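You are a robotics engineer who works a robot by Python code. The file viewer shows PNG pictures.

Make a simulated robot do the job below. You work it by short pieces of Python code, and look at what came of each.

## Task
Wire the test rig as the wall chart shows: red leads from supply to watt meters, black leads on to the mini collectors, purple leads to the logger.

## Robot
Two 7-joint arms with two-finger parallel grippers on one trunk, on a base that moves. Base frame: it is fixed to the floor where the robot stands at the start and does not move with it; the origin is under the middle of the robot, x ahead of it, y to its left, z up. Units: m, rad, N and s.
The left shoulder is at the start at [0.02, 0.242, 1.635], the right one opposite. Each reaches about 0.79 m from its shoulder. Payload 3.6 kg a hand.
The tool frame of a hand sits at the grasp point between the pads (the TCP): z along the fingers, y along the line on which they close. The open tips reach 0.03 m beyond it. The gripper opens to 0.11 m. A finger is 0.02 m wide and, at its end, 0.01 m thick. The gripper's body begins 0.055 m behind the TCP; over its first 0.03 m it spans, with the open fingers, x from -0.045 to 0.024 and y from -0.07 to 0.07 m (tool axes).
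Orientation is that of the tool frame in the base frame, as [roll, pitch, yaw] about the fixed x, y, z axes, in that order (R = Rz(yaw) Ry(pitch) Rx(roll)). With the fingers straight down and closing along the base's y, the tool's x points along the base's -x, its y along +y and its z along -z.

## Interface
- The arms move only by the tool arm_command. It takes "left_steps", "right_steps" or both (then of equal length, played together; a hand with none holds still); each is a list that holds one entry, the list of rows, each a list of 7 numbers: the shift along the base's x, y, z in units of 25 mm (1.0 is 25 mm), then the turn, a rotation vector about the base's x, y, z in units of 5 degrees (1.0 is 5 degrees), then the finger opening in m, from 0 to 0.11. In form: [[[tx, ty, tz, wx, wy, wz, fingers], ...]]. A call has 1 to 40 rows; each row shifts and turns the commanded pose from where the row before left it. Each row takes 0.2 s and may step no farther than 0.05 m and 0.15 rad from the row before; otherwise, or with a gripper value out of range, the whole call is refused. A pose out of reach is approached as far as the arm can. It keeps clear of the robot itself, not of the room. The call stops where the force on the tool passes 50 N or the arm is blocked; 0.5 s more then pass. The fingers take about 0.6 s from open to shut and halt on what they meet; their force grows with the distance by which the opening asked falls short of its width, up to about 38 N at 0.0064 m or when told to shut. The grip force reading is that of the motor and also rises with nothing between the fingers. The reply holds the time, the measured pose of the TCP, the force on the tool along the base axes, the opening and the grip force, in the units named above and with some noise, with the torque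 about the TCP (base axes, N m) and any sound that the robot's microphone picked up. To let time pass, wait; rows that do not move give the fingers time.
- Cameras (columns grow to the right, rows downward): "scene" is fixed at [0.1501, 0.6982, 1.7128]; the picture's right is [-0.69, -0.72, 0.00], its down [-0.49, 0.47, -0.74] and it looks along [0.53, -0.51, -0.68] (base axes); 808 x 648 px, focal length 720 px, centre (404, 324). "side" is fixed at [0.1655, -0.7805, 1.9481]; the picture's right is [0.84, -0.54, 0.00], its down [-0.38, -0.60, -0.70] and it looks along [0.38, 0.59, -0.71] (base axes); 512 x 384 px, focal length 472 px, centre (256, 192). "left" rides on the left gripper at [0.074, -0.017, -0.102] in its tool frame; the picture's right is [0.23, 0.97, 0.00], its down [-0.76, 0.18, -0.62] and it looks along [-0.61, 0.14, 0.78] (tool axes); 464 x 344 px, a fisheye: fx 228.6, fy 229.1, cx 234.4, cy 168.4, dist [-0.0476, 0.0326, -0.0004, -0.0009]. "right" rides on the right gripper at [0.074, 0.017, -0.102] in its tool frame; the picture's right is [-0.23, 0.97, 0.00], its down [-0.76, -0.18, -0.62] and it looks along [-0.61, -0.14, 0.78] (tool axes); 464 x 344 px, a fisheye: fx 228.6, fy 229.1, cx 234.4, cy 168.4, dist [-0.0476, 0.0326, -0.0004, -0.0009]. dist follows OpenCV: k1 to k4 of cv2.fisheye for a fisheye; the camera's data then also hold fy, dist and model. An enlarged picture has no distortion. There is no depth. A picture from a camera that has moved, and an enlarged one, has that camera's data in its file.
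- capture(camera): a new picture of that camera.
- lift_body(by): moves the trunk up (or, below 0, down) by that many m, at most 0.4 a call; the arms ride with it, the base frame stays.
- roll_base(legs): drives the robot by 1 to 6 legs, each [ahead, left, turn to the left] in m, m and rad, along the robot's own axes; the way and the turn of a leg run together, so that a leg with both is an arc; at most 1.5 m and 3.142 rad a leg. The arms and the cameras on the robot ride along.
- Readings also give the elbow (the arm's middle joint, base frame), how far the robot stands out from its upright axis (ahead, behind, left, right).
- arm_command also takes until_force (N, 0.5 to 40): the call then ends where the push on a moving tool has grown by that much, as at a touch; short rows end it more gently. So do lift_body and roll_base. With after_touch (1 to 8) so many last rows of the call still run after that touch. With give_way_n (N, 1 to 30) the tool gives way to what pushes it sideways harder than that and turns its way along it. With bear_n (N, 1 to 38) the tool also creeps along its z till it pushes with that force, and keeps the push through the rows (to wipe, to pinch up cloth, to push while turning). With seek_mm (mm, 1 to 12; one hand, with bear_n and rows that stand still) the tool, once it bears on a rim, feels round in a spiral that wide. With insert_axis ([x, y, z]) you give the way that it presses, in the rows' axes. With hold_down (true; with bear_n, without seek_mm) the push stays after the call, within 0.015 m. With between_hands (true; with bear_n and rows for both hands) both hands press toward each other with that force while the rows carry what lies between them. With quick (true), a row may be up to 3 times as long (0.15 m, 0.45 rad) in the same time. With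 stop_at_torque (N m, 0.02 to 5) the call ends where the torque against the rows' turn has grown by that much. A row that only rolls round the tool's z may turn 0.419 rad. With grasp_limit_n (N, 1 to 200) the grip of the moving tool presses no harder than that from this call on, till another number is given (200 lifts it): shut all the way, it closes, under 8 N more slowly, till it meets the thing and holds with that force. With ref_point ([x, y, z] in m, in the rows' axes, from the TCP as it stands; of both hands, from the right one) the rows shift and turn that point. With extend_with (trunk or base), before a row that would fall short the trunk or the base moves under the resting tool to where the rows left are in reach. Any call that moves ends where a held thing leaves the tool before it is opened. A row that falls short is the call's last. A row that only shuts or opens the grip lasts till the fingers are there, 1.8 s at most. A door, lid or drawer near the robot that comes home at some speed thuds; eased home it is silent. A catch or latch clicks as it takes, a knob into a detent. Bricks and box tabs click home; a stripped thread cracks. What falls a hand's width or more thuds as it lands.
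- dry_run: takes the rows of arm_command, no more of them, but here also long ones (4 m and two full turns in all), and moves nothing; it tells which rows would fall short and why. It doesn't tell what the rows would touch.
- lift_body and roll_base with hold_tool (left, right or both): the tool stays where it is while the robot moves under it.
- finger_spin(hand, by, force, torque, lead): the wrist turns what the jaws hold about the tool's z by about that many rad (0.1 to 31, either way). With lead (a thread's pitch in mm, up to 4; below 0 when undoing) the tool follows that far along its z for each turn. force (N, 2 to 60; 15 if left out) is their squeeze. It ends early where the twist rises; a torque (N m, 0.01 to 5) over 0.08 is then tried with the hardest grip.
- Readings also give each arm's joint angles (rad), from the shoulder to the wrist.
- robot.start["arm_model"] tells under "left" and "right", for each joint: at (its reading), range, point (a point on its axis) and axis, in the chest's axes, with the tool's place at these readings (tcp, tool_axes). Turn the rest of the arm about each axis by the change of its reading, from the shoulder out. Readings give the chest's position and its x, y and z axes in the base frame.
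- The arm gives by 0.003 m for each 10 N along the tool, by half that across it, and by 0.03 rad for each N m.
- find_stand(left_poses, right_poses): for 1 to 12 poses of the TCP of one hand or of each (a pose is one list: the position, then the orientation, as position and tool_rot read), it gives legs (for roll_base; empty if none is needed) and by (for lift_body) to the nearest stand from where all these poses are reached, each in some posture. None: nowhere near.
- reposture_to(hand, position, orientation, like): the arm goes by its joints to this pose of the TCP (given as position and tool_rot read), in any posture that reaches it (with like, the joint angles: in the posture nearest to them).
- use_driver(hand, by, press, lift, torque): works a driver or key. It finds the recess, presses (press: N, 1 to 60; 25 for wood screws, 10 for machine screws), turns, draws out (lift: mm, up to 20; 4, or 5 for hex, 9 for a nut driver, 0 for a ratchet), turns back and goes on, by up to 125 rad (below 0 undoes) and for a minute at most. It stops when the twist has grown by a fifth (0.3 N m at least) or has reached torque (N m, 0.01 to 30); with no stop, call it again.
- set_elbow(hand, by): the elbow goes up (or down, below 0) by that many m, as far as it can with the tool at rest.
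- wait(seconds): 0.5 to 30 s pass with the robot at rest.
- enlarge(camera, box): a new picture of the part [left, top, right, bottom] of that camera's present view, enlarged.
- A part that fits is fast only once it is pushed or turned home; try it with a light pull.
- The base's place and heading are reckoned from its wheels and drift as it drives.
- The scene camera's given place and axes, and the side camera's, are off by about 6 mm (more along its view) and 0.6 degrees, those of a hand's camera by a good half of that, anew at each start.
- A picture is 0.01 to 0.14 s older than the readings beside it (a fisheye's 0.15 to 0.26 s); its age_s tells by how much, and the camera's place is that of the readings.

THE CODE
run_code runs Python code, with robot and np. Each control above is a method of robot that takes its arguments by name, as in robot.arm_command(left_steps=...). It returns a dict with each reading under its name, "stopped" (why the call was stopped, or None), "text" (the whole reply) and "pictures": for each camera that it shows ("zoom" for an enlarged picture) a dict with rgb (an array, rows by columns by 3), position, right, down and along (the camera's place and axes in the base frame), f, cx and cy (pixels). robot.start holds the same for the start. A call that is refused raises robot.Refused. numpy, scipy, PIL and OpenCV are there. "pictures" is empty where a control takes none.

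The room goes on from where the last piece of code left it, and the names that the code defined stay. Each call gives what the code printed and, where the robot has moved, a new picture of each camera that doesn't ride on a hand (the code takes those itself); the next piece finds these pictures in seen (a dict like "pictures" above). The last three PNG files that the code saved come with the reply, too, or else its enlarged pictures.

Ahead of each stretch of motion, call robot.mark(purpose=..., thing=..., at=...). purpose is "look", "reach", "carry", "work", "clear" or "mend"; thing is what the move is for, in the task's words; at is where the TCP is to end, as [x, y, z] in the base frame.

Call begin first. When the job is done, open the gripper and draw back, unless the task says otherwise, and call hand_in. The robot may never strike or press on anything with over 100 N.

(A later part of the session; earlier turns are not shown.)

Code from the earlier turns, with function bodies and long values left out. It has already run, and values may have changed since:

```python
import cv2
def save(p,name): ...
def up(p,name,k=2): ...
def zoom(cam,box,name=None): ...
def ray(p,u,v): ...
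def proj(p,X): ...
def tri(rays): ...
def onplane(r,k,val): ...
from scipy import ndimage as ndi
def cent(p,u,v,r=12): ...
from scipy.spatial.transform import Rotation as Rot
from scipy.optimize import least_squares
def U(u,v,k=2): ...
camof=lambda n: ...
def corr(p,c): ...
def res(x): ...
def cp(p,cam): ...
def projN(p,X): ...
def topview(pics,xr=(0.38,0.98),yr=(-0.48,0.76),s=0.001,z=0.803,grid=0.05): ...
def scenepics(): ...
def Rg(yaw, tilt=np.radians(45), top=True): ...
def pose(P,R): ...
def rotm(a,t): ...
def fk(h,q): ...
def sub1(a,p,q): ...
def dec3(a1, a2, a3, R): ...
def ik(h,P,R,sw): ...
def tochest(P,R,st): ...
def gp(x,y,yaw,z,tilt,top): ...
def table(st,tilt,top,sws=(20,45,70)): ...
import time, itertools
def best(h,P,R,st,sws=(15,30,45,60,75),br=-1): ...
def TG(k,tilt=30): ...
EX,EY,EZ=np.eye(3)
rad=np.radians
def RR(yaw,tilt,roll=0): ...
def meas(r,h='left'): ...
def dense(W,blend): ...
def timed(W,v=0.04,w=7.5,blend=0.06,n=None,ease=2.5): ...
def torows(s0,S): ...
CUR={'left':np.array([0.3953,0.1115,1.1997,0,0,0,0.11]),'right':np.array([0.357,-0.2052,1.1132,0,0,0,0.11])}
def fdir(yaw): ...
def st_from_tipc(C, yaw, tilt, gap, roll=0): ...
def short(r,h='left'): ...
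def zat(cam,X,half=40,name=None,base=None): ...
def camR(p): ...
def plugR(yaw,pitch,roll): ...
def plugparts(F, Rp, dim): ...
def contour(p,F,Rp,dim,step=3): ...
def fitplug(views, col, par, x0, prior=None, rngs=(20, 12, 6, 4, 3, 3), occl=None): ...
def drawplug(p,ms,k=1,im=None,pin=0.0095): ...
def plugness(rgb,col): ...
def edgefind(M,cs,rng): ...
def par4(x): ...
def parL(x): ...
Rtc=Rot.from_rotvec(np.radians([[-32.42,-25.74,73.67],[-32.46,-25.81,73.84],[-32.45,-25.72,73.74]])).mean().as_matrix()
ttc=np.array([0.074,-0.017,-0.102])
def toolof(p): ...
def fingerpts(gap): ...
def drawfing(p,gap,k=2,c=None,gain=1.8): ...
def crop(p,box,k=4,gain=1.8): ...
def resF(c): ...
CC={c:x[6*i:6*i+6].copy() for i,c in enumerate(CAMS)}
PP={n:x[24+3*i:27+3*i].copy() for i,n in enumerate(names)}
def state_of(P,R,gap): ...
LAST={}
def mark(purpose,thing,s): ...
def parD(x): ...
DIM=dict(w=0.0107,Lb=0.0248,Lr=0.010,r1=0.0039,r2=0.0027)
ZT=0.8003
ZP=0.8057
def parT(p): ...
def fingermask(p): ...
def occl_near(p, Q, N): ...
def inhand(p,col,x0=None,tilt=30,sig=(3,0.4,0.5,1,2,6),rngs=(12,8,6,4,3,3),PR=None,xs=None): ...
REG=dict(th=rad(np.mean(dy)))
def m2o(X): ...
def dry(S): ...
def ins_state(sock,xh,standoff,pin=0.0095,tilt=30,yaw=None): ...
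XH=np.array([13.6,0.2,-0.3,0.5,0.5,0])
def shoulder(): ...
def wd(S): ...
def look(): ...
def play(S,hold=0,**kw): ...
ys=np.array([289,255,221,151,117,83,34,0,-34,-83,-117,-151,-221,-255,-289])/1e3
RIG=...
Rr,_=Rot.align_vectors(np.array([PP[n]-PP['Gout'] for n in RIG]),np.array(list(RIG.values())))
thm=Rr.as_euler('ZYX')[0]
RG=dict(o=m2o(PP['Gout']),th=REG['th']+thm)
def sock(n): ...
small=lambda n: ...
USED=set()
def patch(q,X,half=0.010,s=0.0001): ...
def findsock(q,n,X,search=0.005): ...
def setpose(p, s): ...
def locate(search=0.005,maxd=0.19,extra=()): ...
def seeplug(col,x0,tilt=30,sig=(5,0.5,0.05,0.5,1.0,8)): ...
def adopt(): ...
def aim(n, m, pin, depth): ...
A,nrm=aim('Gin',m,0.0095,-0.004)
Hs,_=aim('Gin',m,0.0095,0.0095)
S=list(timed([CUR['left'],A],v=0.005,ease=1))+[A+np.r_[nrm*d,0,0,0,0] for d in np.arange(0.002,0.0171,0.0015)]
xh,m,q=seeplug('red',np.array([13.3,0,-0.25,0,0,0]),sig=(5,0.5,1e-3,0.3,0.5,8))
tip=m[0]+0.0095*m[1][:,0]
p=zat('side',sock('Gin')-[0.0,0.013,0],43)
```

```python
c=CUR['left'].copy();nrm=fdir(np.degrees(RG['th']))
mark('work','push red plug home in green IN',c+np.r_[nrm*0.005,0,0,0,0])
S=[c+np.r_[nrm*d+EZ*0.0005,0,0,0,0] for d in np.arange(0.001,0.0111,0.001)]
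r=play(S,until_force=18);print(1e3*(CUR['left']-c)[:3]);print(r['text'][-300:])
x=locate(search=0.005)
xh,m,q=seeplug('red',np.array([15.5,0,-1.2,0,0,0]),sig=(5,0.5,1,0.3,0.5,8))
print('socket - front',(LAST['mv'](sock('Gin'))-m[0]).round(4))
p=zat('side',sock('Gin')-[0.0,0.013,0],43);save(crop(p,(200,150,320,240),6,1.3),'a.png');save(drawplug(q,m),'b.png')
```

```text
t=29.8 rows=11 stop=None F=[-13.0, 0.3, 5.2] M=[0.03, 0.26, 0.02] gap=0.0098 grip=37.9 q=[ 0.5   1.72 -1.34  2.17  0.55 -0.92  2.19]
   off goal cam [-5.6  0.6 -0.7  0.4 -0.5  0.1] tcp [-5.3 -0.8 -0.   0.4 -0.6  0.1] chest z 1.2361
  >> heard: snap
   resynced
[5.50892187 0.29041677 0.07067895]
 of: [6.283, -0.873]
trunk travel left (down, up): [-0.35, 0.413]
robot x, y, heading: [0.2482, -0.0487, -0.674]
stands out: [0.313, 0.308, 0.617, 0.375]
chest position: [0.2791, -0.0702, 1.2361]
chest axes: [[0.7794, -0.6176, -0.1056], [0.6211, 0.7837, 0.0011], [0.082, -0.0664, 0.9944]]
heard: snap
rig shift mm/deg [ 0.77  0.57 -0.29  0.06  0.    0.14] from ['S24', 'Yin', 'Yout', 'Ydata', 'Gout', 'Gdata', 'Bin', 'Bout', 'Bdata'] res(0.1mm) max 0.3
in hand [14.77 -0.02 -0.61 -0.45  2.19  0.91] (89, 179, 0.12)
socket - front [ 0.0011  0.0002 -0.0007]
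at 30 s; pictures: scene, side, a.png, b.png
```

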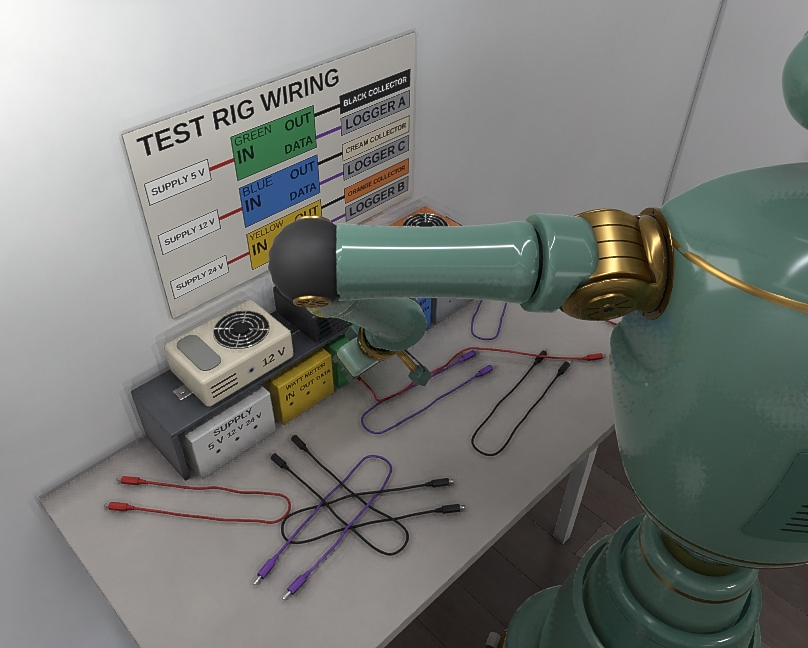

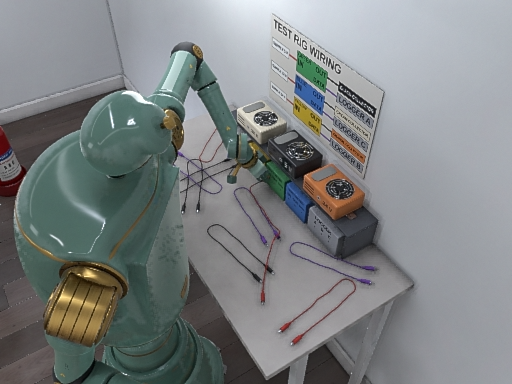

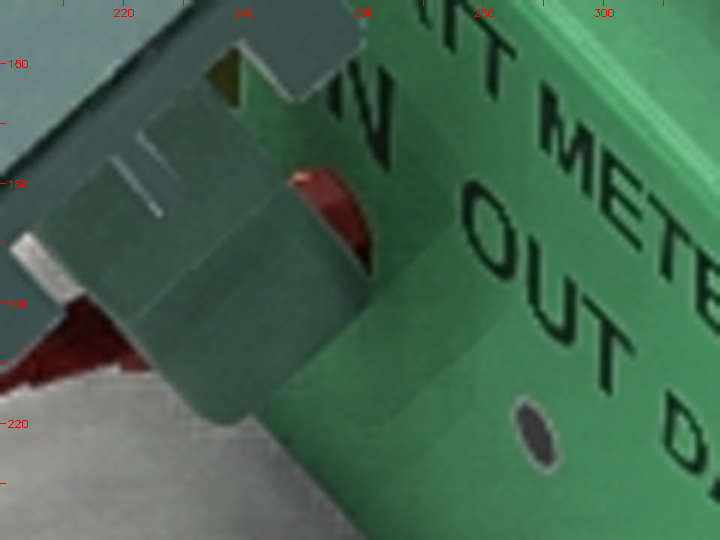

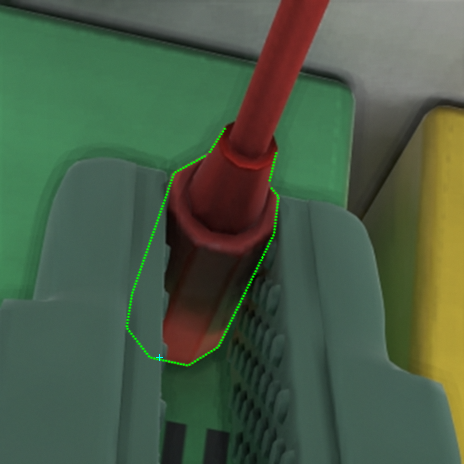

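```python
CC['left'][3:]+=-0.0027*np.array([0,-0.07,1.0])
USED.add('Gin')
x=locate(search=0.006);adopt();print(RG)
def rereg():
    REG['th']=RG['th']-thm;REG['t']=RG['o']-rotm(EZ,REG['th'])@PP['Gout']
rereg();print(REG,m2o(PP['R1a_t']))
def fx(p,cam):
    # fixed camera's picture, placed in the robot's frame
    q=cp(p,cam);Rz=rotm(EZ,REG['th']);q['position']=m2o(q['position'])
    for k in ('right','down','along'): q[k]=Rz@q[k]
    return q
def fzoom(cam,X,half):
    b=robot.capture(camera=cam)['pictures'][cam];uv=proj(fx(b,cam),X);H,W=b['rgb'].shape[:2];hy=half*H/W
    u=np.clip(uv[0],half,W-half);v=np.clip(uv[1],hy,H-hy)
    return fx(zoom(cam,[round(u-half),round(v-hy),round(u+half),round(v+hy)]),cam)
def tv(cam,xr=(0.43,0.95),yr=(-0.40,0.68),s=0.001):
    bs={'scene':([60,380,380,636],[300,330,620,586],[380,210,700,466],[180,270,500,526]),'side':([150,105,310,225],[190,165,350,285],[235,235,395,355])}[cam]
    return topview([fx(robot.capture(camera=cam)['pictures'][cam],cam)]+[fx(zoom(cam,b),cam) for b in bs],xr,yr,s,z=0.804)
def findplug(views,col,F0,yaw0,rad_=0.02,dyaw=30,z=None):
    # coarse search on the table plane, then outline fit
    z=ZP if z is None else z;best=None
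    g=np.arange(-rad_-0.06,rad_+0.06,0.001);X=np.stack(list(np.meshgrid(F0[0]+g,F0[1]+g,indexing='ij'))+[np.full((len(g),len(g)),z)],-1)
    p=views[0];uv=projN(p,X).astype(np.float32);M=cv2.remap(np.clip(plugness(p['rgb'],col),0,0.6).astype(np.float32),uv[...,0],uv[...,1],cv2.INTER_LINEAR)
    a,b=np.mgrid[-45:46,-45:46];c0=len(g)//2;k=int(rad_/0.001)
    for yw in np.arange(yaw0-dyaw,yaw0+dyaw+1,3):
        f=fdir(yw);l=a*f[0]+b*f[1];t=np.abs(-a*f[1]+b*f[0])
        ins=((l<0)&(l>-25)&(t<5.5))|((l<=-25)&(l>-35)&(t<3));out=(l<8)&(l>-36)&(t<11)&~ins
        K=(ins/ins.sum()-out/out.sum()).astype(np.float32);sc=cv2.filter2D(M,-1,K)[c0-k:c0+k+1,c0-k:c0+k+1];i,j=np.unravel_index(np.argmax(sc),sc.shape)
        if best is None or sc[i,j]>best[0]: best=(sc[i,j],X[c0-k+i,c0-k+j],yw)
    x0=np.array([best[1][0]*1e3,best[1][1]*1e3,best[2],0]);par=lambda x:(np.r_[x[:2]/1e3,z],plugR(x[2],0,x[3]),DIM)
    k=p['f']/np.linalg.norm(best[1]-p['position'])/1000
    x,info,s=fitplug(views,col,par,x0,prior=lambda x:(x-x0)/np.array([5,5,5,10]),rngs=[max(2,k*t) for t in (2.5,1.5,1,0.7,0.5)],occl=occl_near)
    print('plug',x.round(1),info,'coarse %.2f'%best[0]);return x,par(x)
def show(p,m,half=90):
    uv=proj(p,m[0]-0.012*m[1][:,0]).astype(int);im=drawplug(p,m);im=cv2.copyMakeBorder(im,half,half,half,half,cv2.BORDER_CONSTANT)
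    return im[uv[1]:uv[1]+2*half,uv[0]:uv[0]+2*half]
F0=onplane(ray(fx(seen['side'],'side'),263,301),2,ZP);print(F0)
vs=[fzoom('side',F0,43),fzoom('scene',F0,67)]
xp,mp=findplug(vs,'red',F0,-150,dyaw=40);save(np.hstack([show(v,mp) for v in vs]),'a.png')
save(tv('side',yr=(-0.40,0.30)),'b.png')
```

```text
rig shift mm/deg [-1.61  0.19  0.93  0.06 -0.    0.13] from ['S24', 'Yin', 'Yout', 'Ydata', 'Gout', 'Gdata', 'Bin', 'Bout', 'Bdata'] res(0.1mm) max 0.4
{'o': array([0.81825085, 0.14582658, 0.83890115]), 'th': np.float64(0.020745512929850905)}
{'th': np.float64(0.019308033921204205), 't': array([-0.00171451, -0.00571568,  0.00081175])} [ 0.49838959 -0.1975216   0.80420769]
[ 0.56021524 -0.19990128  0.8057    ]
plug [ 558.9 -199.5 -121.5    2.3] (122, 131, 0.26) coarse 0.50
at 30 s; pictures: a.png, b.png
```

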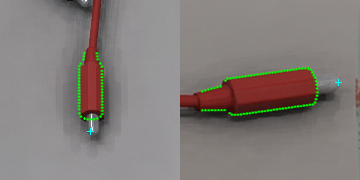

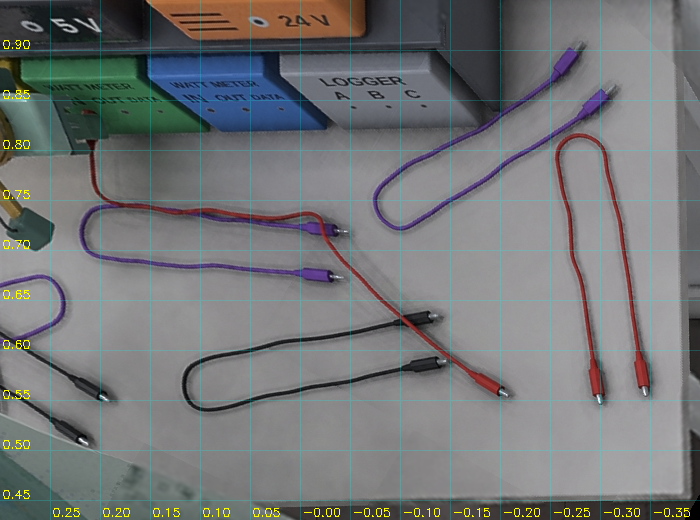

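```python
def boxpts(xr,yr,zr,n=(3,5,3)):
    return np.array(list(itertools.product(np.linspace(*xr,n[0]),np.linspace(*yr,n[1]),np.linspace(*zr,n[2]))))
def handpts(gap):
    g=max(gap,0.01)/2;out={}
    out['finger']=np.concatenate([boxpts((-.01,.01),(s*g,s*(g+.01)),(0.01,0.03),(5,3,5)) for s in (1,-1)]+[boxpts((-.01,.01),(s*g,s*(g+.016)),(-0.055,0.01),(4,3,12)) for s in (1,-1)])
    out['palm']=boxpts((-.024,.024),(-.07,.07),(-.105,-.055),(5,15,4));out['back']=boxpts((-.055,-.024),(-.03,.03),(-.13,-.06),(3,7,5))
    out['cam']=boxpts((.06,.10),(-.04,.005),(-.135,-.09),(4,4,4));out['wrist']=boxpts((-.045,.045),(-.045,.045),(-.24,-.11),(3,3,4));return out
def dbox(X,lo,hi): return np.linalg.norm(np.maximum(0,np.maximum(np.array(lo)-X,X-np.array(hi))),axis=1)
def clear(S,skip=()):
    res_={}
    for i,s in enumerate(S):
        R=RR(*s[3:6])
        for k,V in handpts(s[6]).items():
            X=s[:3]+V@R.T;L=(X-RG['o'])@rotm(EZ,RG['th'])
            ds={'table':X[:,2].min()-ZT,'rig':min(dbox(L,(0,-.345,-.05),(.15,.345,.06)).min(),dbox(L,(.005,-.35,-.05),(.15,.35,.075)).min(),dbox(L,(.0187,-.275,.07),(.12,.275,.125)).min()),'wall':(0.16-L[:,0]).min()}
            for n in USED:
                if n not in skip: ds['plug']=min(ds.get('plug',1),dbox(L-RIG[n],(-.036,-.0055,-.0055),(0,.0055,.0055)).min())
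            for o,d in ds.items():
                if d<res_.get(o,(1,))[0]: res_[o]=(round(float(d),4),k,i)
    w=wd(S);print('clear',res_,'wrist dist %.3f..%.3f'%(w.min(),w.max()))
def grasp_state(F,yaw,gap=0.028,tilt=30,ahead=0.012,z=None):
    zc=ZT+0.0005+0.01*np.sin(rad(tilt)) if z is None else z
    return st_from_tipc(np.r_[F[:2],zc]-ahead*fdir(yaw),yaw,tilt,gap)
def release_rows(pre):
    # pre: commanded overshoot to take back before opening
    c=CUR['left'];a=c.copy();a[:3]-=pre;b=a.copy();b[6]=0.022;return [a,b]
def upv(s,d): 
    o=np.array(s,float);o[:3]-=d*RR(*s[3:6])[:,2];return o
G=grasp_state(mp[0],xp[2]);PG=G+[0,0,0.045,0,0,0,0]
c=CUR['left'].copy();CUR['left']=c+np.r_[nrm*0.0055,0,0,0,0]   # the commanded pose lies this far ahead of the measured one
rel=release_rows(nrm*0.0052-EZ*0.0007)
w1=upv(rel[-1],0.04)
S=rel+list(timed([rel[-1],w1,[0.70,0.02,0.915,-55,27,0,0.028],PG+[0.02,0.03,0.025,8,0,0,0],PG],blend=0.05))
clear(S[2:],skip=['Gin']);ok=dry(S)
```

```text
clear {'table': (0.0415, 'finger', 0), 'rig': (0.0082, 'finger', 0), 'wall': (0.1682, 'finger', 0)} wrist dist 0.254..0.332
dry: 22 every row is in reach
at 30 s; pictures: scene, side
```

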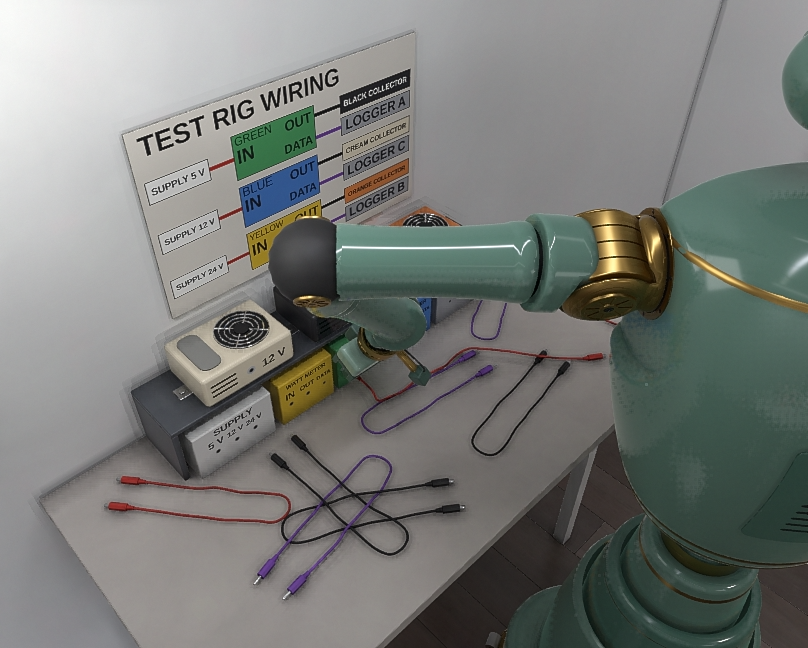

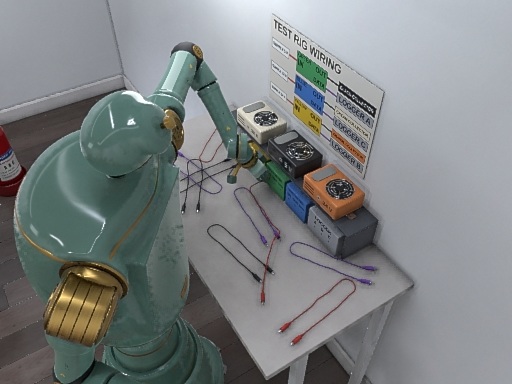

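```python
mark('clear','red lead plug in green IN',w1)
r=play([rel[0],rel[0],rel[1]]+list(timed([rel[1],w1],v=0.02,ease=1.5)))
chk=zoom('left',[175,60,295,180])
S=timed([w1,[0.70,0.02,0.915,-55,27,0,0.028],PG+[0.02,0.03,0.025,8,0,0,0],PG],blend=0.06)
mark('reach','red lead plug',G)
if dry(S):
    r=play(S)
    def hview(X,half=38):
        base=setpose(LAST['p'],CUR['left']);return cp(setpose(zat('left',X,half,None,base),CUR['left']),'left')
    v=hview(mp[0]-0.014*mp[1][:,0]);xp2,mp2=findplug([v],'red',mp[0],xp[2],rad_=0.012,dyaw=9)
    save(np.hstack([chk['rgb'],drawplug(v,mp2)]),'a.png')
```

```text
t=31.9 rows=7 stop=None F=[-1.2, -0.2, 0.4] M=[0.0, -0.02, 0.01] gap=0.022 grip=0.0 q=[ 0.5   1.84 -1.34  2.32  0.54 -0.96  2.25]
   off goal cam [ 1.3  1.5 -0.6 -0.   0.9 -0. ] tcp [ 0.1  2.  -1.6 -0.   0.9 -0.1] chest z 1.2361
dry: 19 every row is in reach
t=36.0 rows=19 stop=None F=[-0.6, -0.3, -0.4] M=[-0.01, 0.01, 0.0] gap=0.0277 grip=0.1 q=[ 0.74  0.85 -1.22  2.17  1.36 -1.23  0.05]
   off goal cam [ 3.   2.4 -1.5 -0.2  0.7 -0. ] tcp [ 3.   1.1 -1.9 -0.2  0.6 -0.1] chest z 1.2369
plug [ 556.7 -201.8 -121.3    1.2] (149, 149, 0.24) coarse 0.52
at 36 s; pictures: scene, side, a.png
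```

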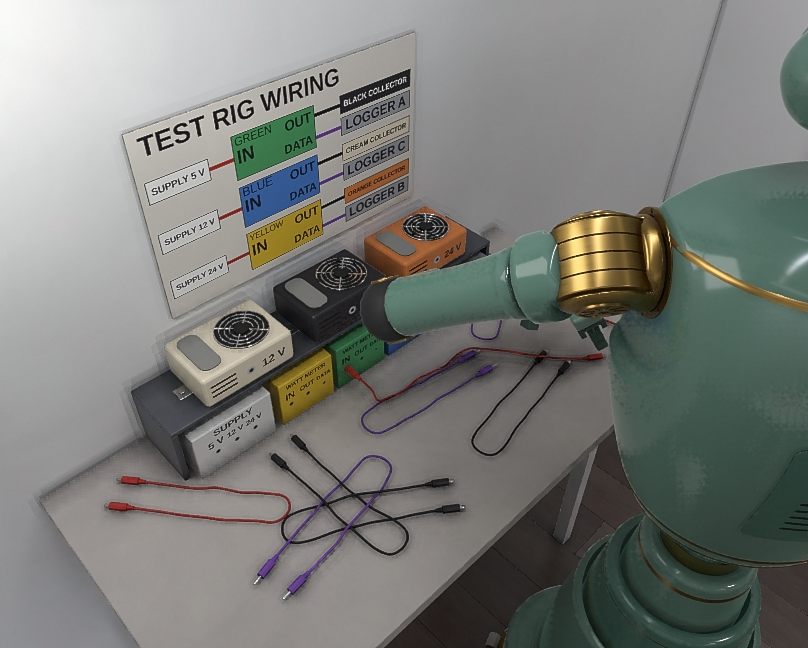

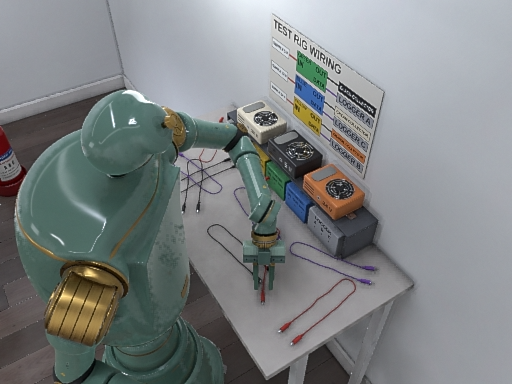

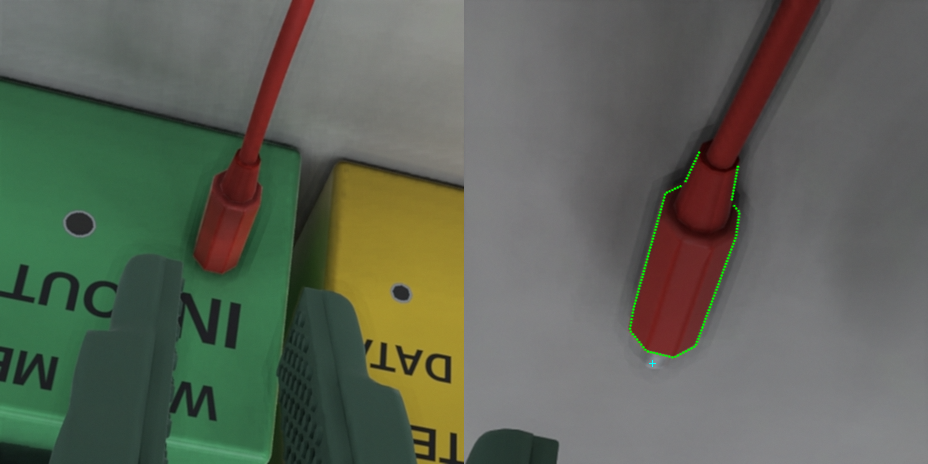

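```python
CUR['left']+=np.array([0.0024,0.0019,-0.0015,-0.1,0.72,0,0]);KG={'g':0.5}
def play(S,hold=0,**kw):
    rows=torows(CUR['left'],S)
    for i in range(hold): rows.append([0,0,0,0,0,0,rows[-1][6]])
    assert len(rows)<=40,len(rows)
    r=robot.arm_command(left_steps=[rows],**kw);LAST['r']=r;goal=np.array(S[-1]);CUR['left']=goal.copy()
    p=look();a=state_of(*toolof(p),goal[6]);b=state_of(*meas(r),goal[6]);k=np.array([1e3,1e3,1e3,1,1,1])
    for s in (a,b): s[3]+=360*np.round((goal[3]-s[3])/360)
    me=LAST['meas']=0.6*a+0.4*b;Fm=np.linalg.norm(r['left_wrist_force'])
    print('t=%.1f rows=%d stop=%s F=%s gap=%s grip=%s q=%s'%(r['clock'],len(rows),r['stopped'],r['left_wrist_force'],r['left_finger_gap'],r['left_finger_force'],np.round(r['left_joint angles'],2)),'off',((me-goal)[:6]*k).round(1),'chest z',r['chest position'][2])
    for l in r['text'].split('\n'):
        if not l.startswith(('left_','right_','left joints','right joints','clock','trunk','robot','stands','chest','stopped')): print('  >>',l)
    if r['stopped']: CUR['left']=me.copy();KG['g']=0.8;print('   resynced')
    elif Fm<2.5:
        g=0.9 if np.linalg.norm((me-goal)[:3])>0.004 else KG['g'];CUR['left']=goal+g*(me-goal);KG['g']=0.35
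    return r
def grab(F,yaw,what,gap=0.028,tilt=30,ahead=0.012,z=None):
    G=grasp_state(F,yaw,gap,tilt,ahead,z);mark('reach',what,G)
    S=list(timed([CUR['left'],G+[0,0,0.018,0,0,0,0],G],v=0.018,blend=0.015,ease=2));Gc=G.copy();Gc[6]=0
    return play(S+[G,Gc])
v=hview(mp[0]-0.014*mp[1][:,0]);xp2,mp2=findplug([v],'red',mp[0],xp[2],rad_=0.012,dyaw=9)
r=grab(mp2[0],xp2[2],'red lead plug')
HS=(5,0.5,1e-3,0.3,0.5,8)
XH,m,q=seeplug('red',np.array([12,0,-0.3,0,0,0]),sig=HS);seeplug('red',np.array([12,0,-0.3,0,0,0]),sig=(5,.5,3,.3,.5,8))
save(drawplug(q,m),'a.png')
```

```text
plug [ 559.3 -199.2 -121.3    3.4] (154, 154, 0.29) coarse 0.50
t=38.0 rows=7 stop=None F=[0.3, -0.5, 0.0] gap=0.0099 grip=37.7 q=[ 0.67  0.8  -1.24  2.06  1.27 -1.16 -0.02] off [ 0.8 -1.4 -0.1 -0.3  0.1  0. ] chest z 1.2369
in hand [ 1.234e+01  2.400e-01 -3.000e-01 -1.000e-02  2.680e+00 -1.000e-01] (125, 180, 0.42)
in hand [12.    0.19 -0.14  0.04  2.45 -0.03] (127, 181, 0.38)
at 38 s; pictures: scene, side, a.png
```

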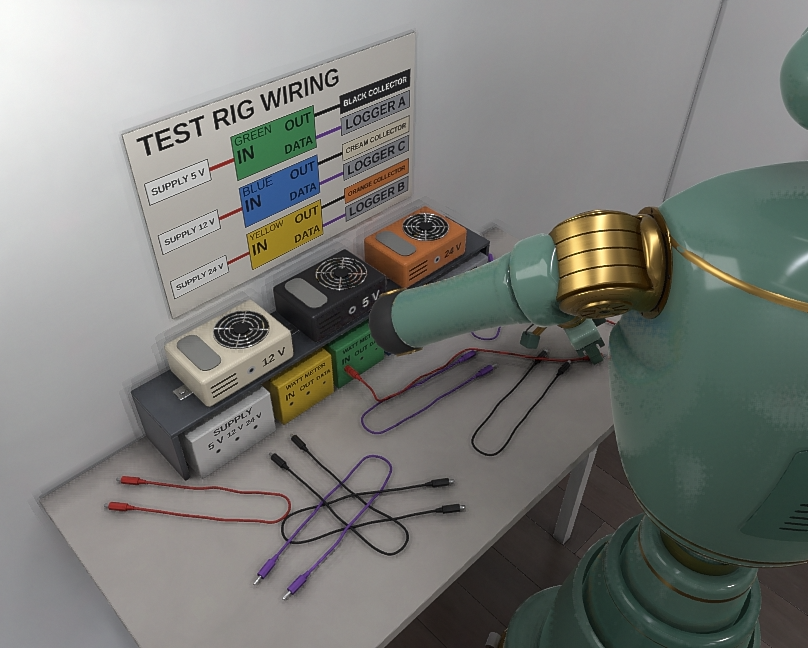

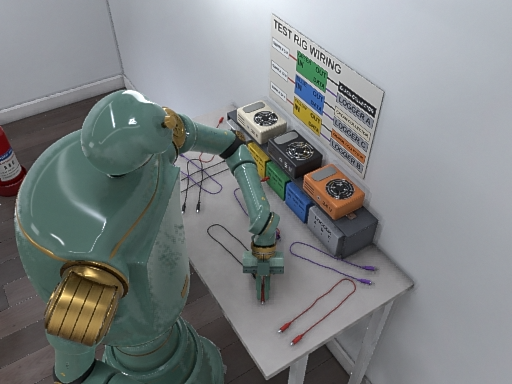

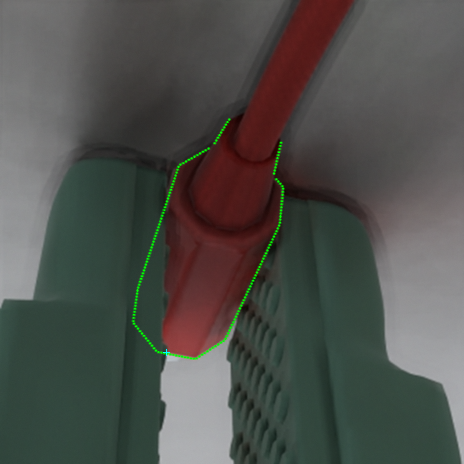

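```python
PIN={'red':0.0095,'black':0.0095,'purple':0.014}
def pre_state(n,xh,col,standoff=0.014,tilt=30):
    th=np.degrees(RG['th']);Rb=rotm(EZ,RG['th']);tip=np.r_[xh[0],0,xh[2]]/1e3+EX*PIN[col]
    return st_from_tipc(sock(n)-standoff*fdir(th)-Rb@tip,th,tilt,0)
def measure_ins(n,col,xh0,tilt=30,z0=-0.3,name='a.png',search=0.005):
    locate(search=search);x0=np.array([xh0[0],0,z0,0,0,0]);xh,m,q=seeplug(col,x0,tilt=tilt,sig=HS);xf,mf,_=seeplug(col,x0,tilt=tilt,sig=(5,.5,3,.3,.5,8))
    d=LAST['mv'](sock(n))-(m[0]+PIN[col]*m[1][:,0]);print('socket - tip mm',(1e3*rotm(EZ,-RG['th'])@d).round(2))
    w=zoom('left',[135,50,335,250]);save(np.hstack([drawplug(q,m,pin=PIN[col]),w['rgb']]),name);return xh,m
T=pre_state('S5',XH,'red');c=CUR['left'].copy()
S=timed([c,c+[0.015,0.01,0.085,4,0,0,0],[0.715,0.0,0.945,-55,15,0,0],[0.70,0.25,0.94,0,14,0,0],[0.68,0.42,0.92,1,28,0,0],T+[-0.03,0,0.01,0,0,0,0],T],blend=0.08)
clear(S[2:]);mark('carry','red lead plug to supply 5 V',T)
if wd(S).min()>0.25 and dry(S):
    r=play(S);XH,m=measure_ins('S5','red',XH)
```

```text
clear {'table': (0.0339, 'finger', 23), 'rig': (0.0272, 'finger', 23), 'wall': (0.1872, 'finger', 23), 'plug': (0.0899, 'finger', 13)} wrist dist 0.248..0.444
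at 38 s; pictures: none, as the robot has not moved
```

```python
S=timed([c,c+[0.015,0.01,0.08,4,0,0,0],[0.72,0.0,0.938,-55,15,0,0],[0.705,0.25,0.935,0,13,0,0],[0.68,0.42,0.92,1,28,0,0],T+[-0.03,0,0.01,0,0,0,0],T],blend=0.08)
clear(S[2:])
if wd(S).min()>0.25 and dry(S):
    r=play(S);XH,m=measure_ins('S5','red',XH)
```

```text
clear {'table': (0.0339, 'finger', 23), 'rig': (0.0272, 'finger', 23), 'wall': (0.1872, 'finger', 23), 'plug': (0.0823, 'finger', 13)} wrist dist 0.257..0.444
dry: 26 every row is in reach
t=43.6 rows=26 stop=None F=[0.1, 0.1, 0.7] gap=0.0098 grip=37.9 q=[ 1.22  2.1  -2.22  1.68  0.54 -0.02  1.34] off [ 2.1  0.5  1.4  0.1 -0.2 -0.1] chest z 1.2346
rig shift mm/deg [-1.71 -1.05  0.38  0.37  0.   -0.03] from ['S12', 'S24', 'Yin', 'Yout'] res(0.1mm) max 1.0
in hand [12.5   0.08 -0.3  -0.6   2.77  0.12] (117, 179, 0.43)
in hand [ 9.77 -0.32  0.97 -0.26  0.88  0.37] (110, 178, 0.27)
socket - tip mm [11.41 -1.21 -0.54]
at 44 s; pictures: scene, side, a.png
```

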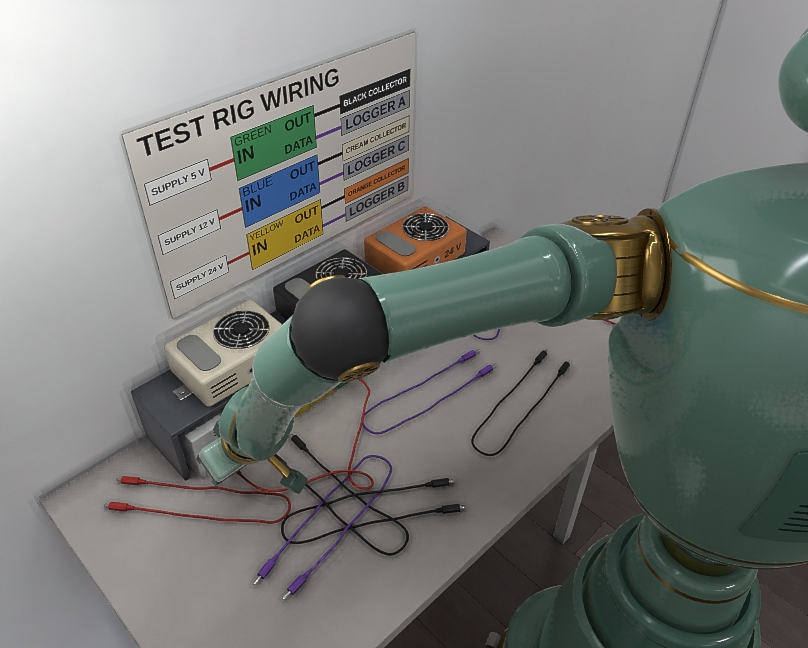

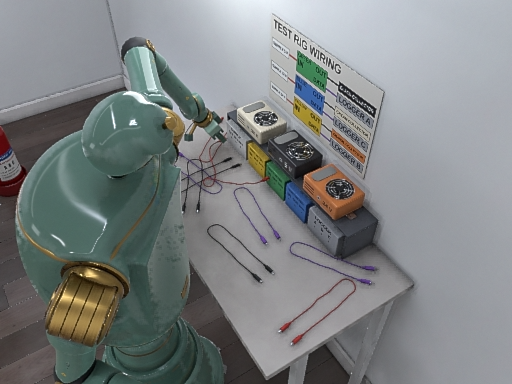

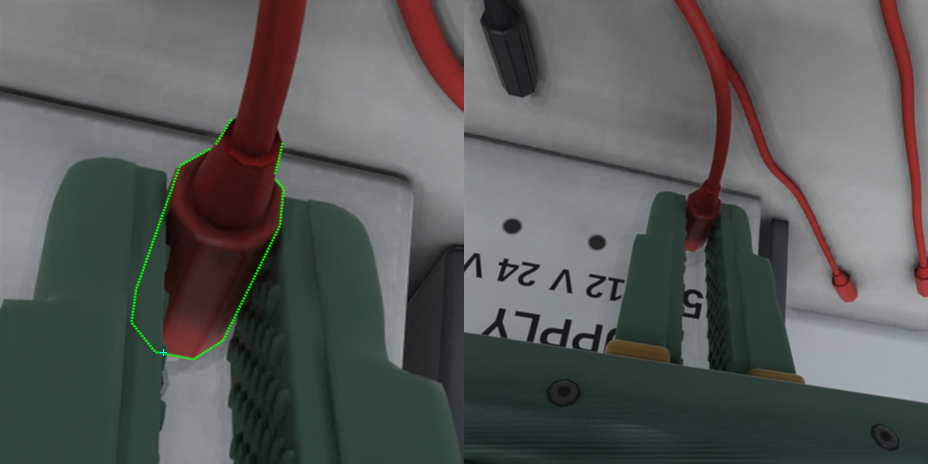

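```python
def aim(n,m,pin,depth):
    c=CUR['left'];Rt=RR(*c[3:6]);tip=m[0]+pin*m[1][:,0];loc=Rt.T@(tip-c[:3]);ax=m[1][:,0]
    nrm=LAST['mv'](sock(n)+0.01*fdir(np.degrees(RG['th'])))-LAST['mv'](sock(n));nrm/=np.linalg.norm(nrm)
    s=c.copy();dyaw=np.degrees(np.arctan2(nrm[1],nrm[0])-np.arctan2(ax[1],ax[0]));dp=np.degrees(np.arcsin(nrm[2])-np.arcsin(ax[2]))
    if abs(dyaw)>1.5: s[3]+=dyaw
    if abs(dp)>4: s[4]+=dp*0.7
    s[:3]=LAST['mv'](sock(n))+depth*nrm-RR(*s[3:6])@loc
    return s,nrm
def insert(n,col,m,what,over=0.0045,guard=22,dz=0.0,dy=0.0):
    pin=PIN[col];A,nrm=aim(n,m,pin,-0.004);A[2]+=dz;A[1]+=dy;Hs=A+np.r_[nrm*(0.004+pin),0,0,0,0];mark('carry',what,Hs)
    tot=0.004+pin+over;ds=np.linspace(0,tot,int(np.ceil(tot/0.0018))+1)[1:]
    S=list(timed([CUR['left'],A],v=0.004,ease=1))+[A+np.r_[nrm*d+EZ*0.0009*np.clip((d-0.008)/(tot-0.008),0,1),0,0,0,0] for d in ds]
    r=play(S,until_force=guard);LAST['Hs']=Hs;LAST['nrm']=nrm
    print('short of home mm',(1e3*(Hs-LAST['meas'])[:3]).round(1));return r
def seated(n,col,xh,tilt=30,name='a.png'):
    keep=CUR['left'].copy();CUR['left']=LAST['meas'].copy()
    locate(search=0.004);xf,m,q=seeplug(col,np.array([xh[0],0,xh[2],0,0,0]),tilt=tilt,sig=HS)
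    d=1e3*rotm(EZ,-RG['th'])@(LAST['mv'](sock(n))-m[0]);print('socket - plug front mm',d.round(2));CUR['left']=keep
    if name: save(drawplug(q,m,pin=PIN[col]),name)
    return d
def letgo(n,what,back=0.04,gap=0.022):
    Fv=np.array(LAST['r']['left_wrist_force']);c=CUR['left'].copy();nrm=LAST['nrm']
    pre=0 if LAST['r']['stopped'] else np.clip((c-LAST['meas'])[:3]@nrm*0.5-0.5*(Fv@nrm)*0.0004,0,0.007)
    a=c.copy();a[:3]-=nrm*pre;b=a.copy();b[6]=gap;w1=upv(b,back);mark('clear',what,w1);USED.add(n)
    return play([a,a,b]+list(timed([b,w1],v=0.02,ease=1.5)))
XH,m,q=seeplug('red',np.array([11.5,0,0.1,0,0,0]),sig=HS)
r=insert('S5','red',m,'red lead plug into supply 5 V');d=seated('S5','red',XH)
```

```text
in hand [11.63 -0.04  0.1  -0.46  2.16  0.2 ] (111, 181, 0.34)
t=48.2 rows=14 stop=None F=[-9.3, -0.3, -2.4] gap=0.0098 grip=38.0 q=[ 1.13  2.03 -2.16  1.64  0.57  0.    1.36] off [-6.4  0.8  0.1  0.1 -0.8  0.1] chest z 1.2343
short of home mm [ 1.9 -0.9 -1. ]
rig shift mm/deg [ 0.98  0.02  0.48  0.06  0.   -0.17] from ['S12', 'S24', 'Yin', 'Yout'] res(0.1mm) max 0.2
in hand [11.63  0.03  0.1  -0.27  2.14  0.3 ] (106, 181, 0.27)
socket - plug front mm [ 4.99 -0.07 -0.21]
at 48 s; pictures: scene, side, a.png
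```

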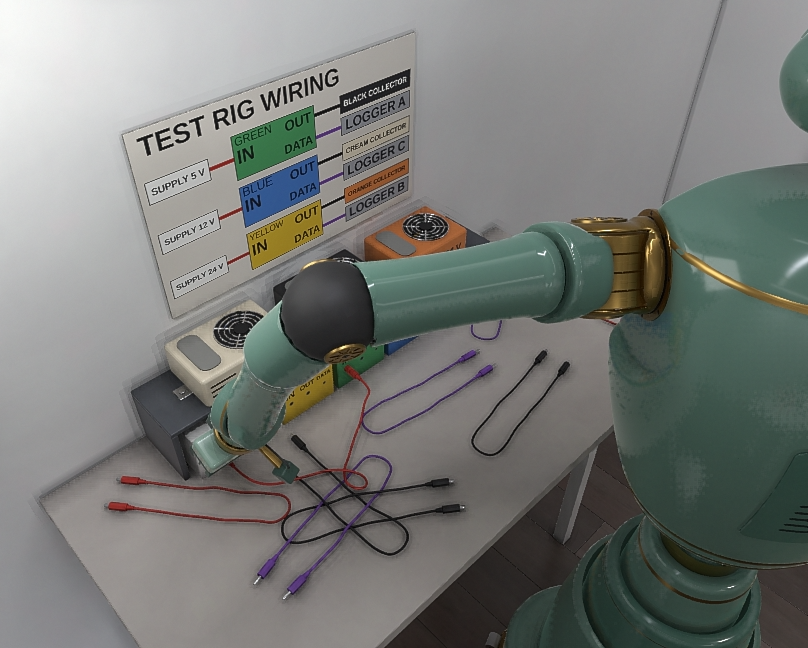

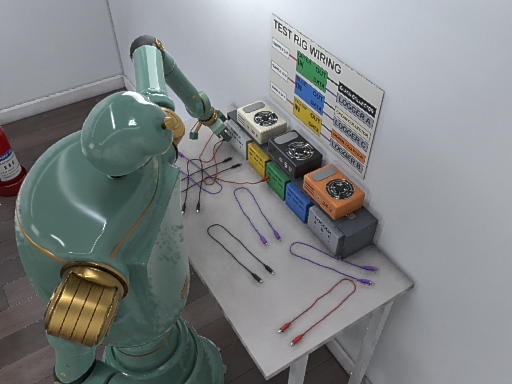

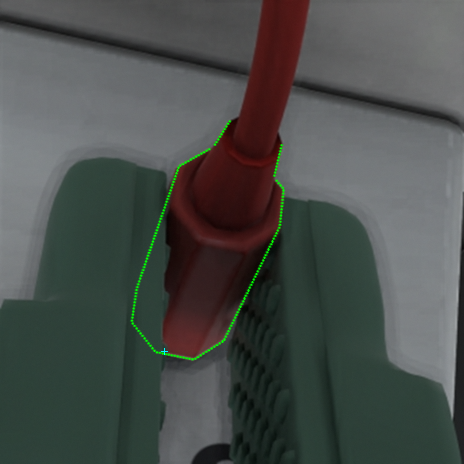

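```python
c=CUR['left'].copy();nrm=LAST['nrm'];mark('work','push red plug home in supply 5 V',LAST['Hs'])
r=play([c+np.r_[nrm*d,0,0,0,0] for d in np.arange(0.0015,0.0121,0.0015)],until_force=8);d=seated('S5','red',XH)
```

```text
t=50.1 rows=8 stop=stopped in row 7 (left hand): the force on the tool changed by as much as was asked; the commanded pose now lies on the row's line, as far along as the tool got F=[-4.0, 1.5, -0.7] gap=0.0098 grip=38.3 q=[ 1.13  2.02 -2.15  1.63  0.58 -0.01  1.37] off [-13.5  -0.4  -0.    0.3  -0.8   0.3] chest z 1.2343
  >> heard: snap
   resynced
rig shift mm/deg [ 0.28 -0.85  0.52  0.07  0.   -0.02] from ['S12', 'S24', 'Yin', 'Yout'] res(0.1mm) max 0.1
in hand [ 1.159e+01  1.000e-02  1.000e-01 -3.000e-01  2.070e+00  4.400e-01] (107, 180, 0.34)
socket - plug front mm [-0.62 -0.03 -0.02]
at 50 s; pictures: scene, side, a.png
```

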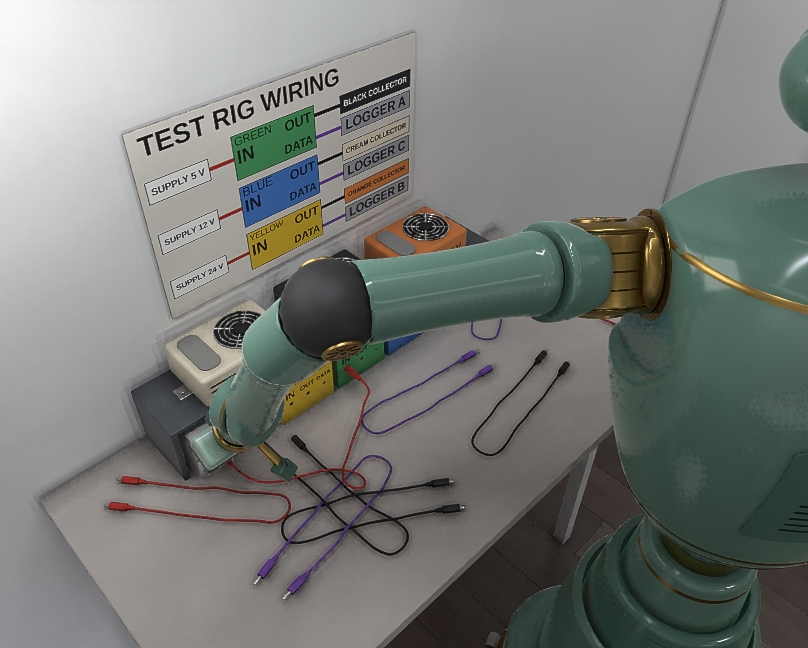

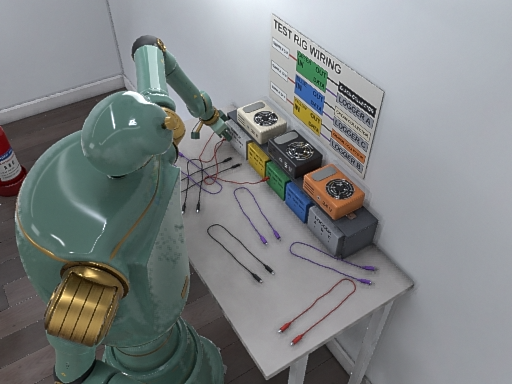

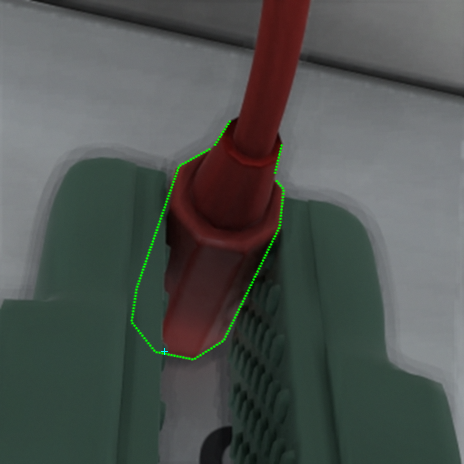

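```python
def letgo(n,what,back=0.04,gap=0.021):
    Fv=np.array(LAST['r']['left_wrist_force']);c=CUR['left'].copy();nrm=LAST['nrm']
    pre=np.clip(-(Fv@nrm)*0.0007,0,0.009)
    if LAST['r']['stopped']: c[:3]+=nrm*pre*0.6;CUR['left']=c.copy()
    a=c.copy();a[:3]-=nrm*pre;b=a.copy();b[6]=gap;w1=upv(b,back);mark('clear',what,w1);USED.add(n)
    return play([a]+([a] if pre>0.004 else [])+[b]+list(timed([b,w1],v=0.02,ease=1.5)))
r=letgo('S5','red lead plug in supply 5 V')
F0=m2o(PP['K1b_t'])-0.0095*EX;F0[2]=ZP
v=hview(F0-0.014*EX,32);xk,mk=findplug([v],'black',F0,0,rad_=0.012,dyaw=12)
v2=hview(F0-0.014*EX-0.046*EY,32);xk2,mk2=findplug([v2],'black',F0+[0.008,-0.046,0],0,rad_=0.012,dyaw=12)
save(np.hstack([drawplug(v,mk),drawplug(v2,mk2)]),'a.png');up(LAST['p'],'b.png')
```

```text
t=51.8 rows=6 stop=None F=[0.4, -0.5, -0.7] gap=0.0209 grip=0.0 q=[ 1.02  2.15 -2.05  1.76  0.58  0.    1.35] off [ 0.1 -0.6  2.2 -0.3  0.8 -0.5] chest z 1.2338
plug [776.8 365.2   3.7 -19.6] (110, 170, 0.05) coarse 0.33
plug [787.3 319.1  -1.   -1.6] (84, 140, 0.07) coarse 0.36
at 52 s; pictures: scene, side, a.png, b.png
```

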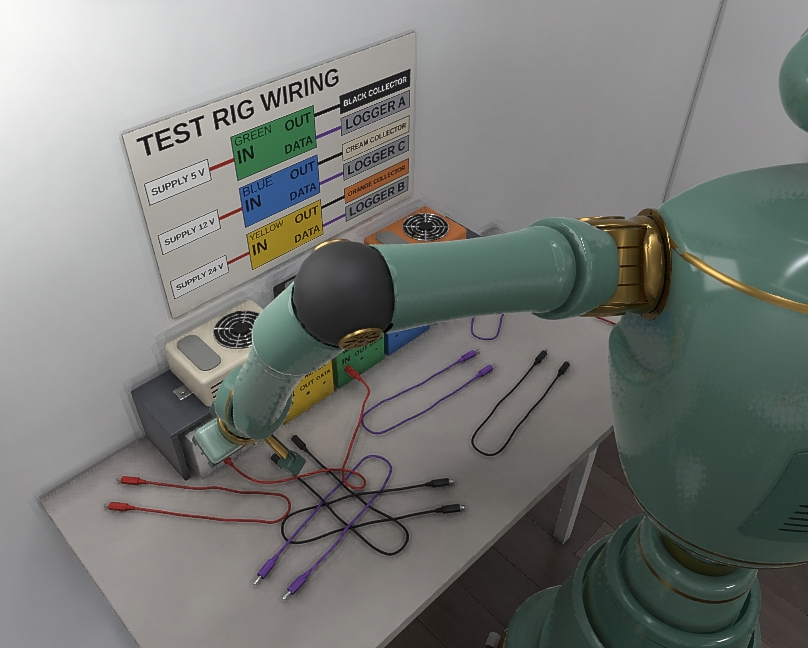

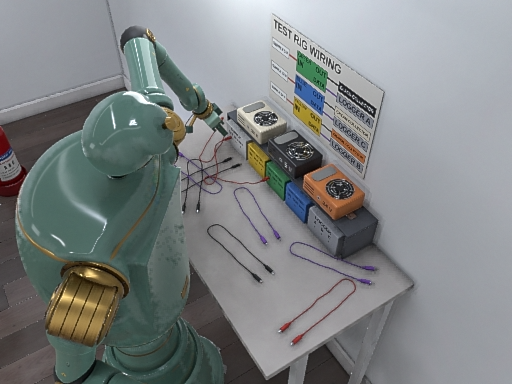

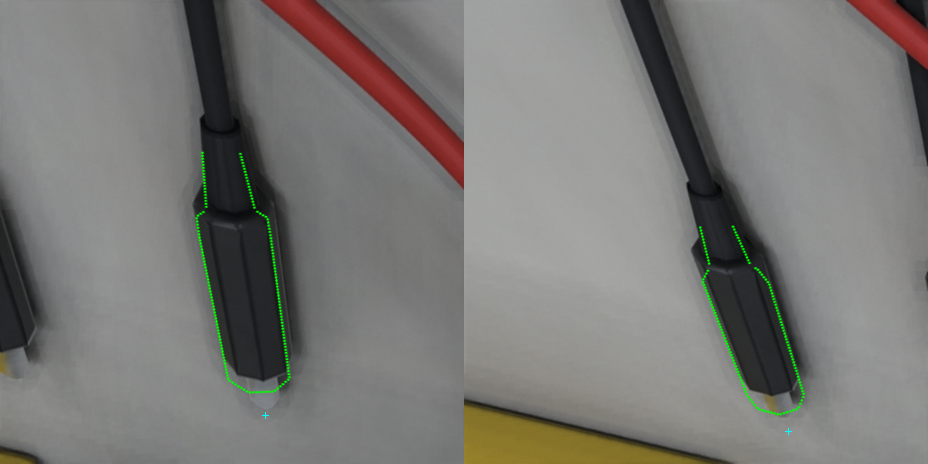

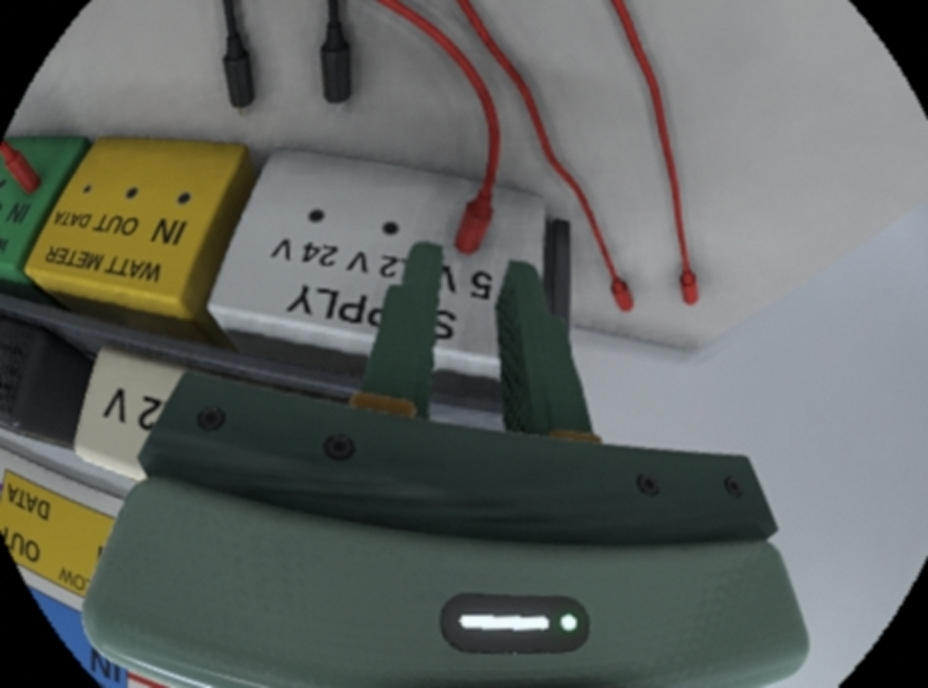

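```python
M=plugness(v['rgb'],'black');fm=fingermask(v)
x0=np.array([774,365,1,0]);par=lambda x:(np.r_[x[:2]/1e3,ZP],plugR(x[2],0,x[3]),DIM)
x,info,s=fitplug([v],'black',par,x0,prior=lambda x:(x-x0)/np.array([5,5,5,10]),rngs=[12,8,6,4,4]);print(x,info)
cs=contour(v,*par(x));tg,w,N=edgefind(M,cs,8);im=drawplug(dict(v,rgb=np.clip(v['rgb']*1.7,0,255).astype(np.uint8)),par(x),k=2)
for t,ww in zip(tg,w):
    if ww: cv2.circle(im,tuple(np.round((t*2+0.5)*16).astype(int)),12,(255,0,0),-1,cv2.LINE_AA,4)
save(np.hstack([im[180:860,320:660],cv2.resize(np.dstack([M*200,M*200,fm*255.]).clip(0,255).astype(np.uint8),None,fx=2,fy=2)[180:860,320:660]]),'a.png')
```

```text
[774.18408789 365.33730071   3.64293399 -10.77949681] (149, 177, 0.08)
at 52 s; pictures: a.png
```

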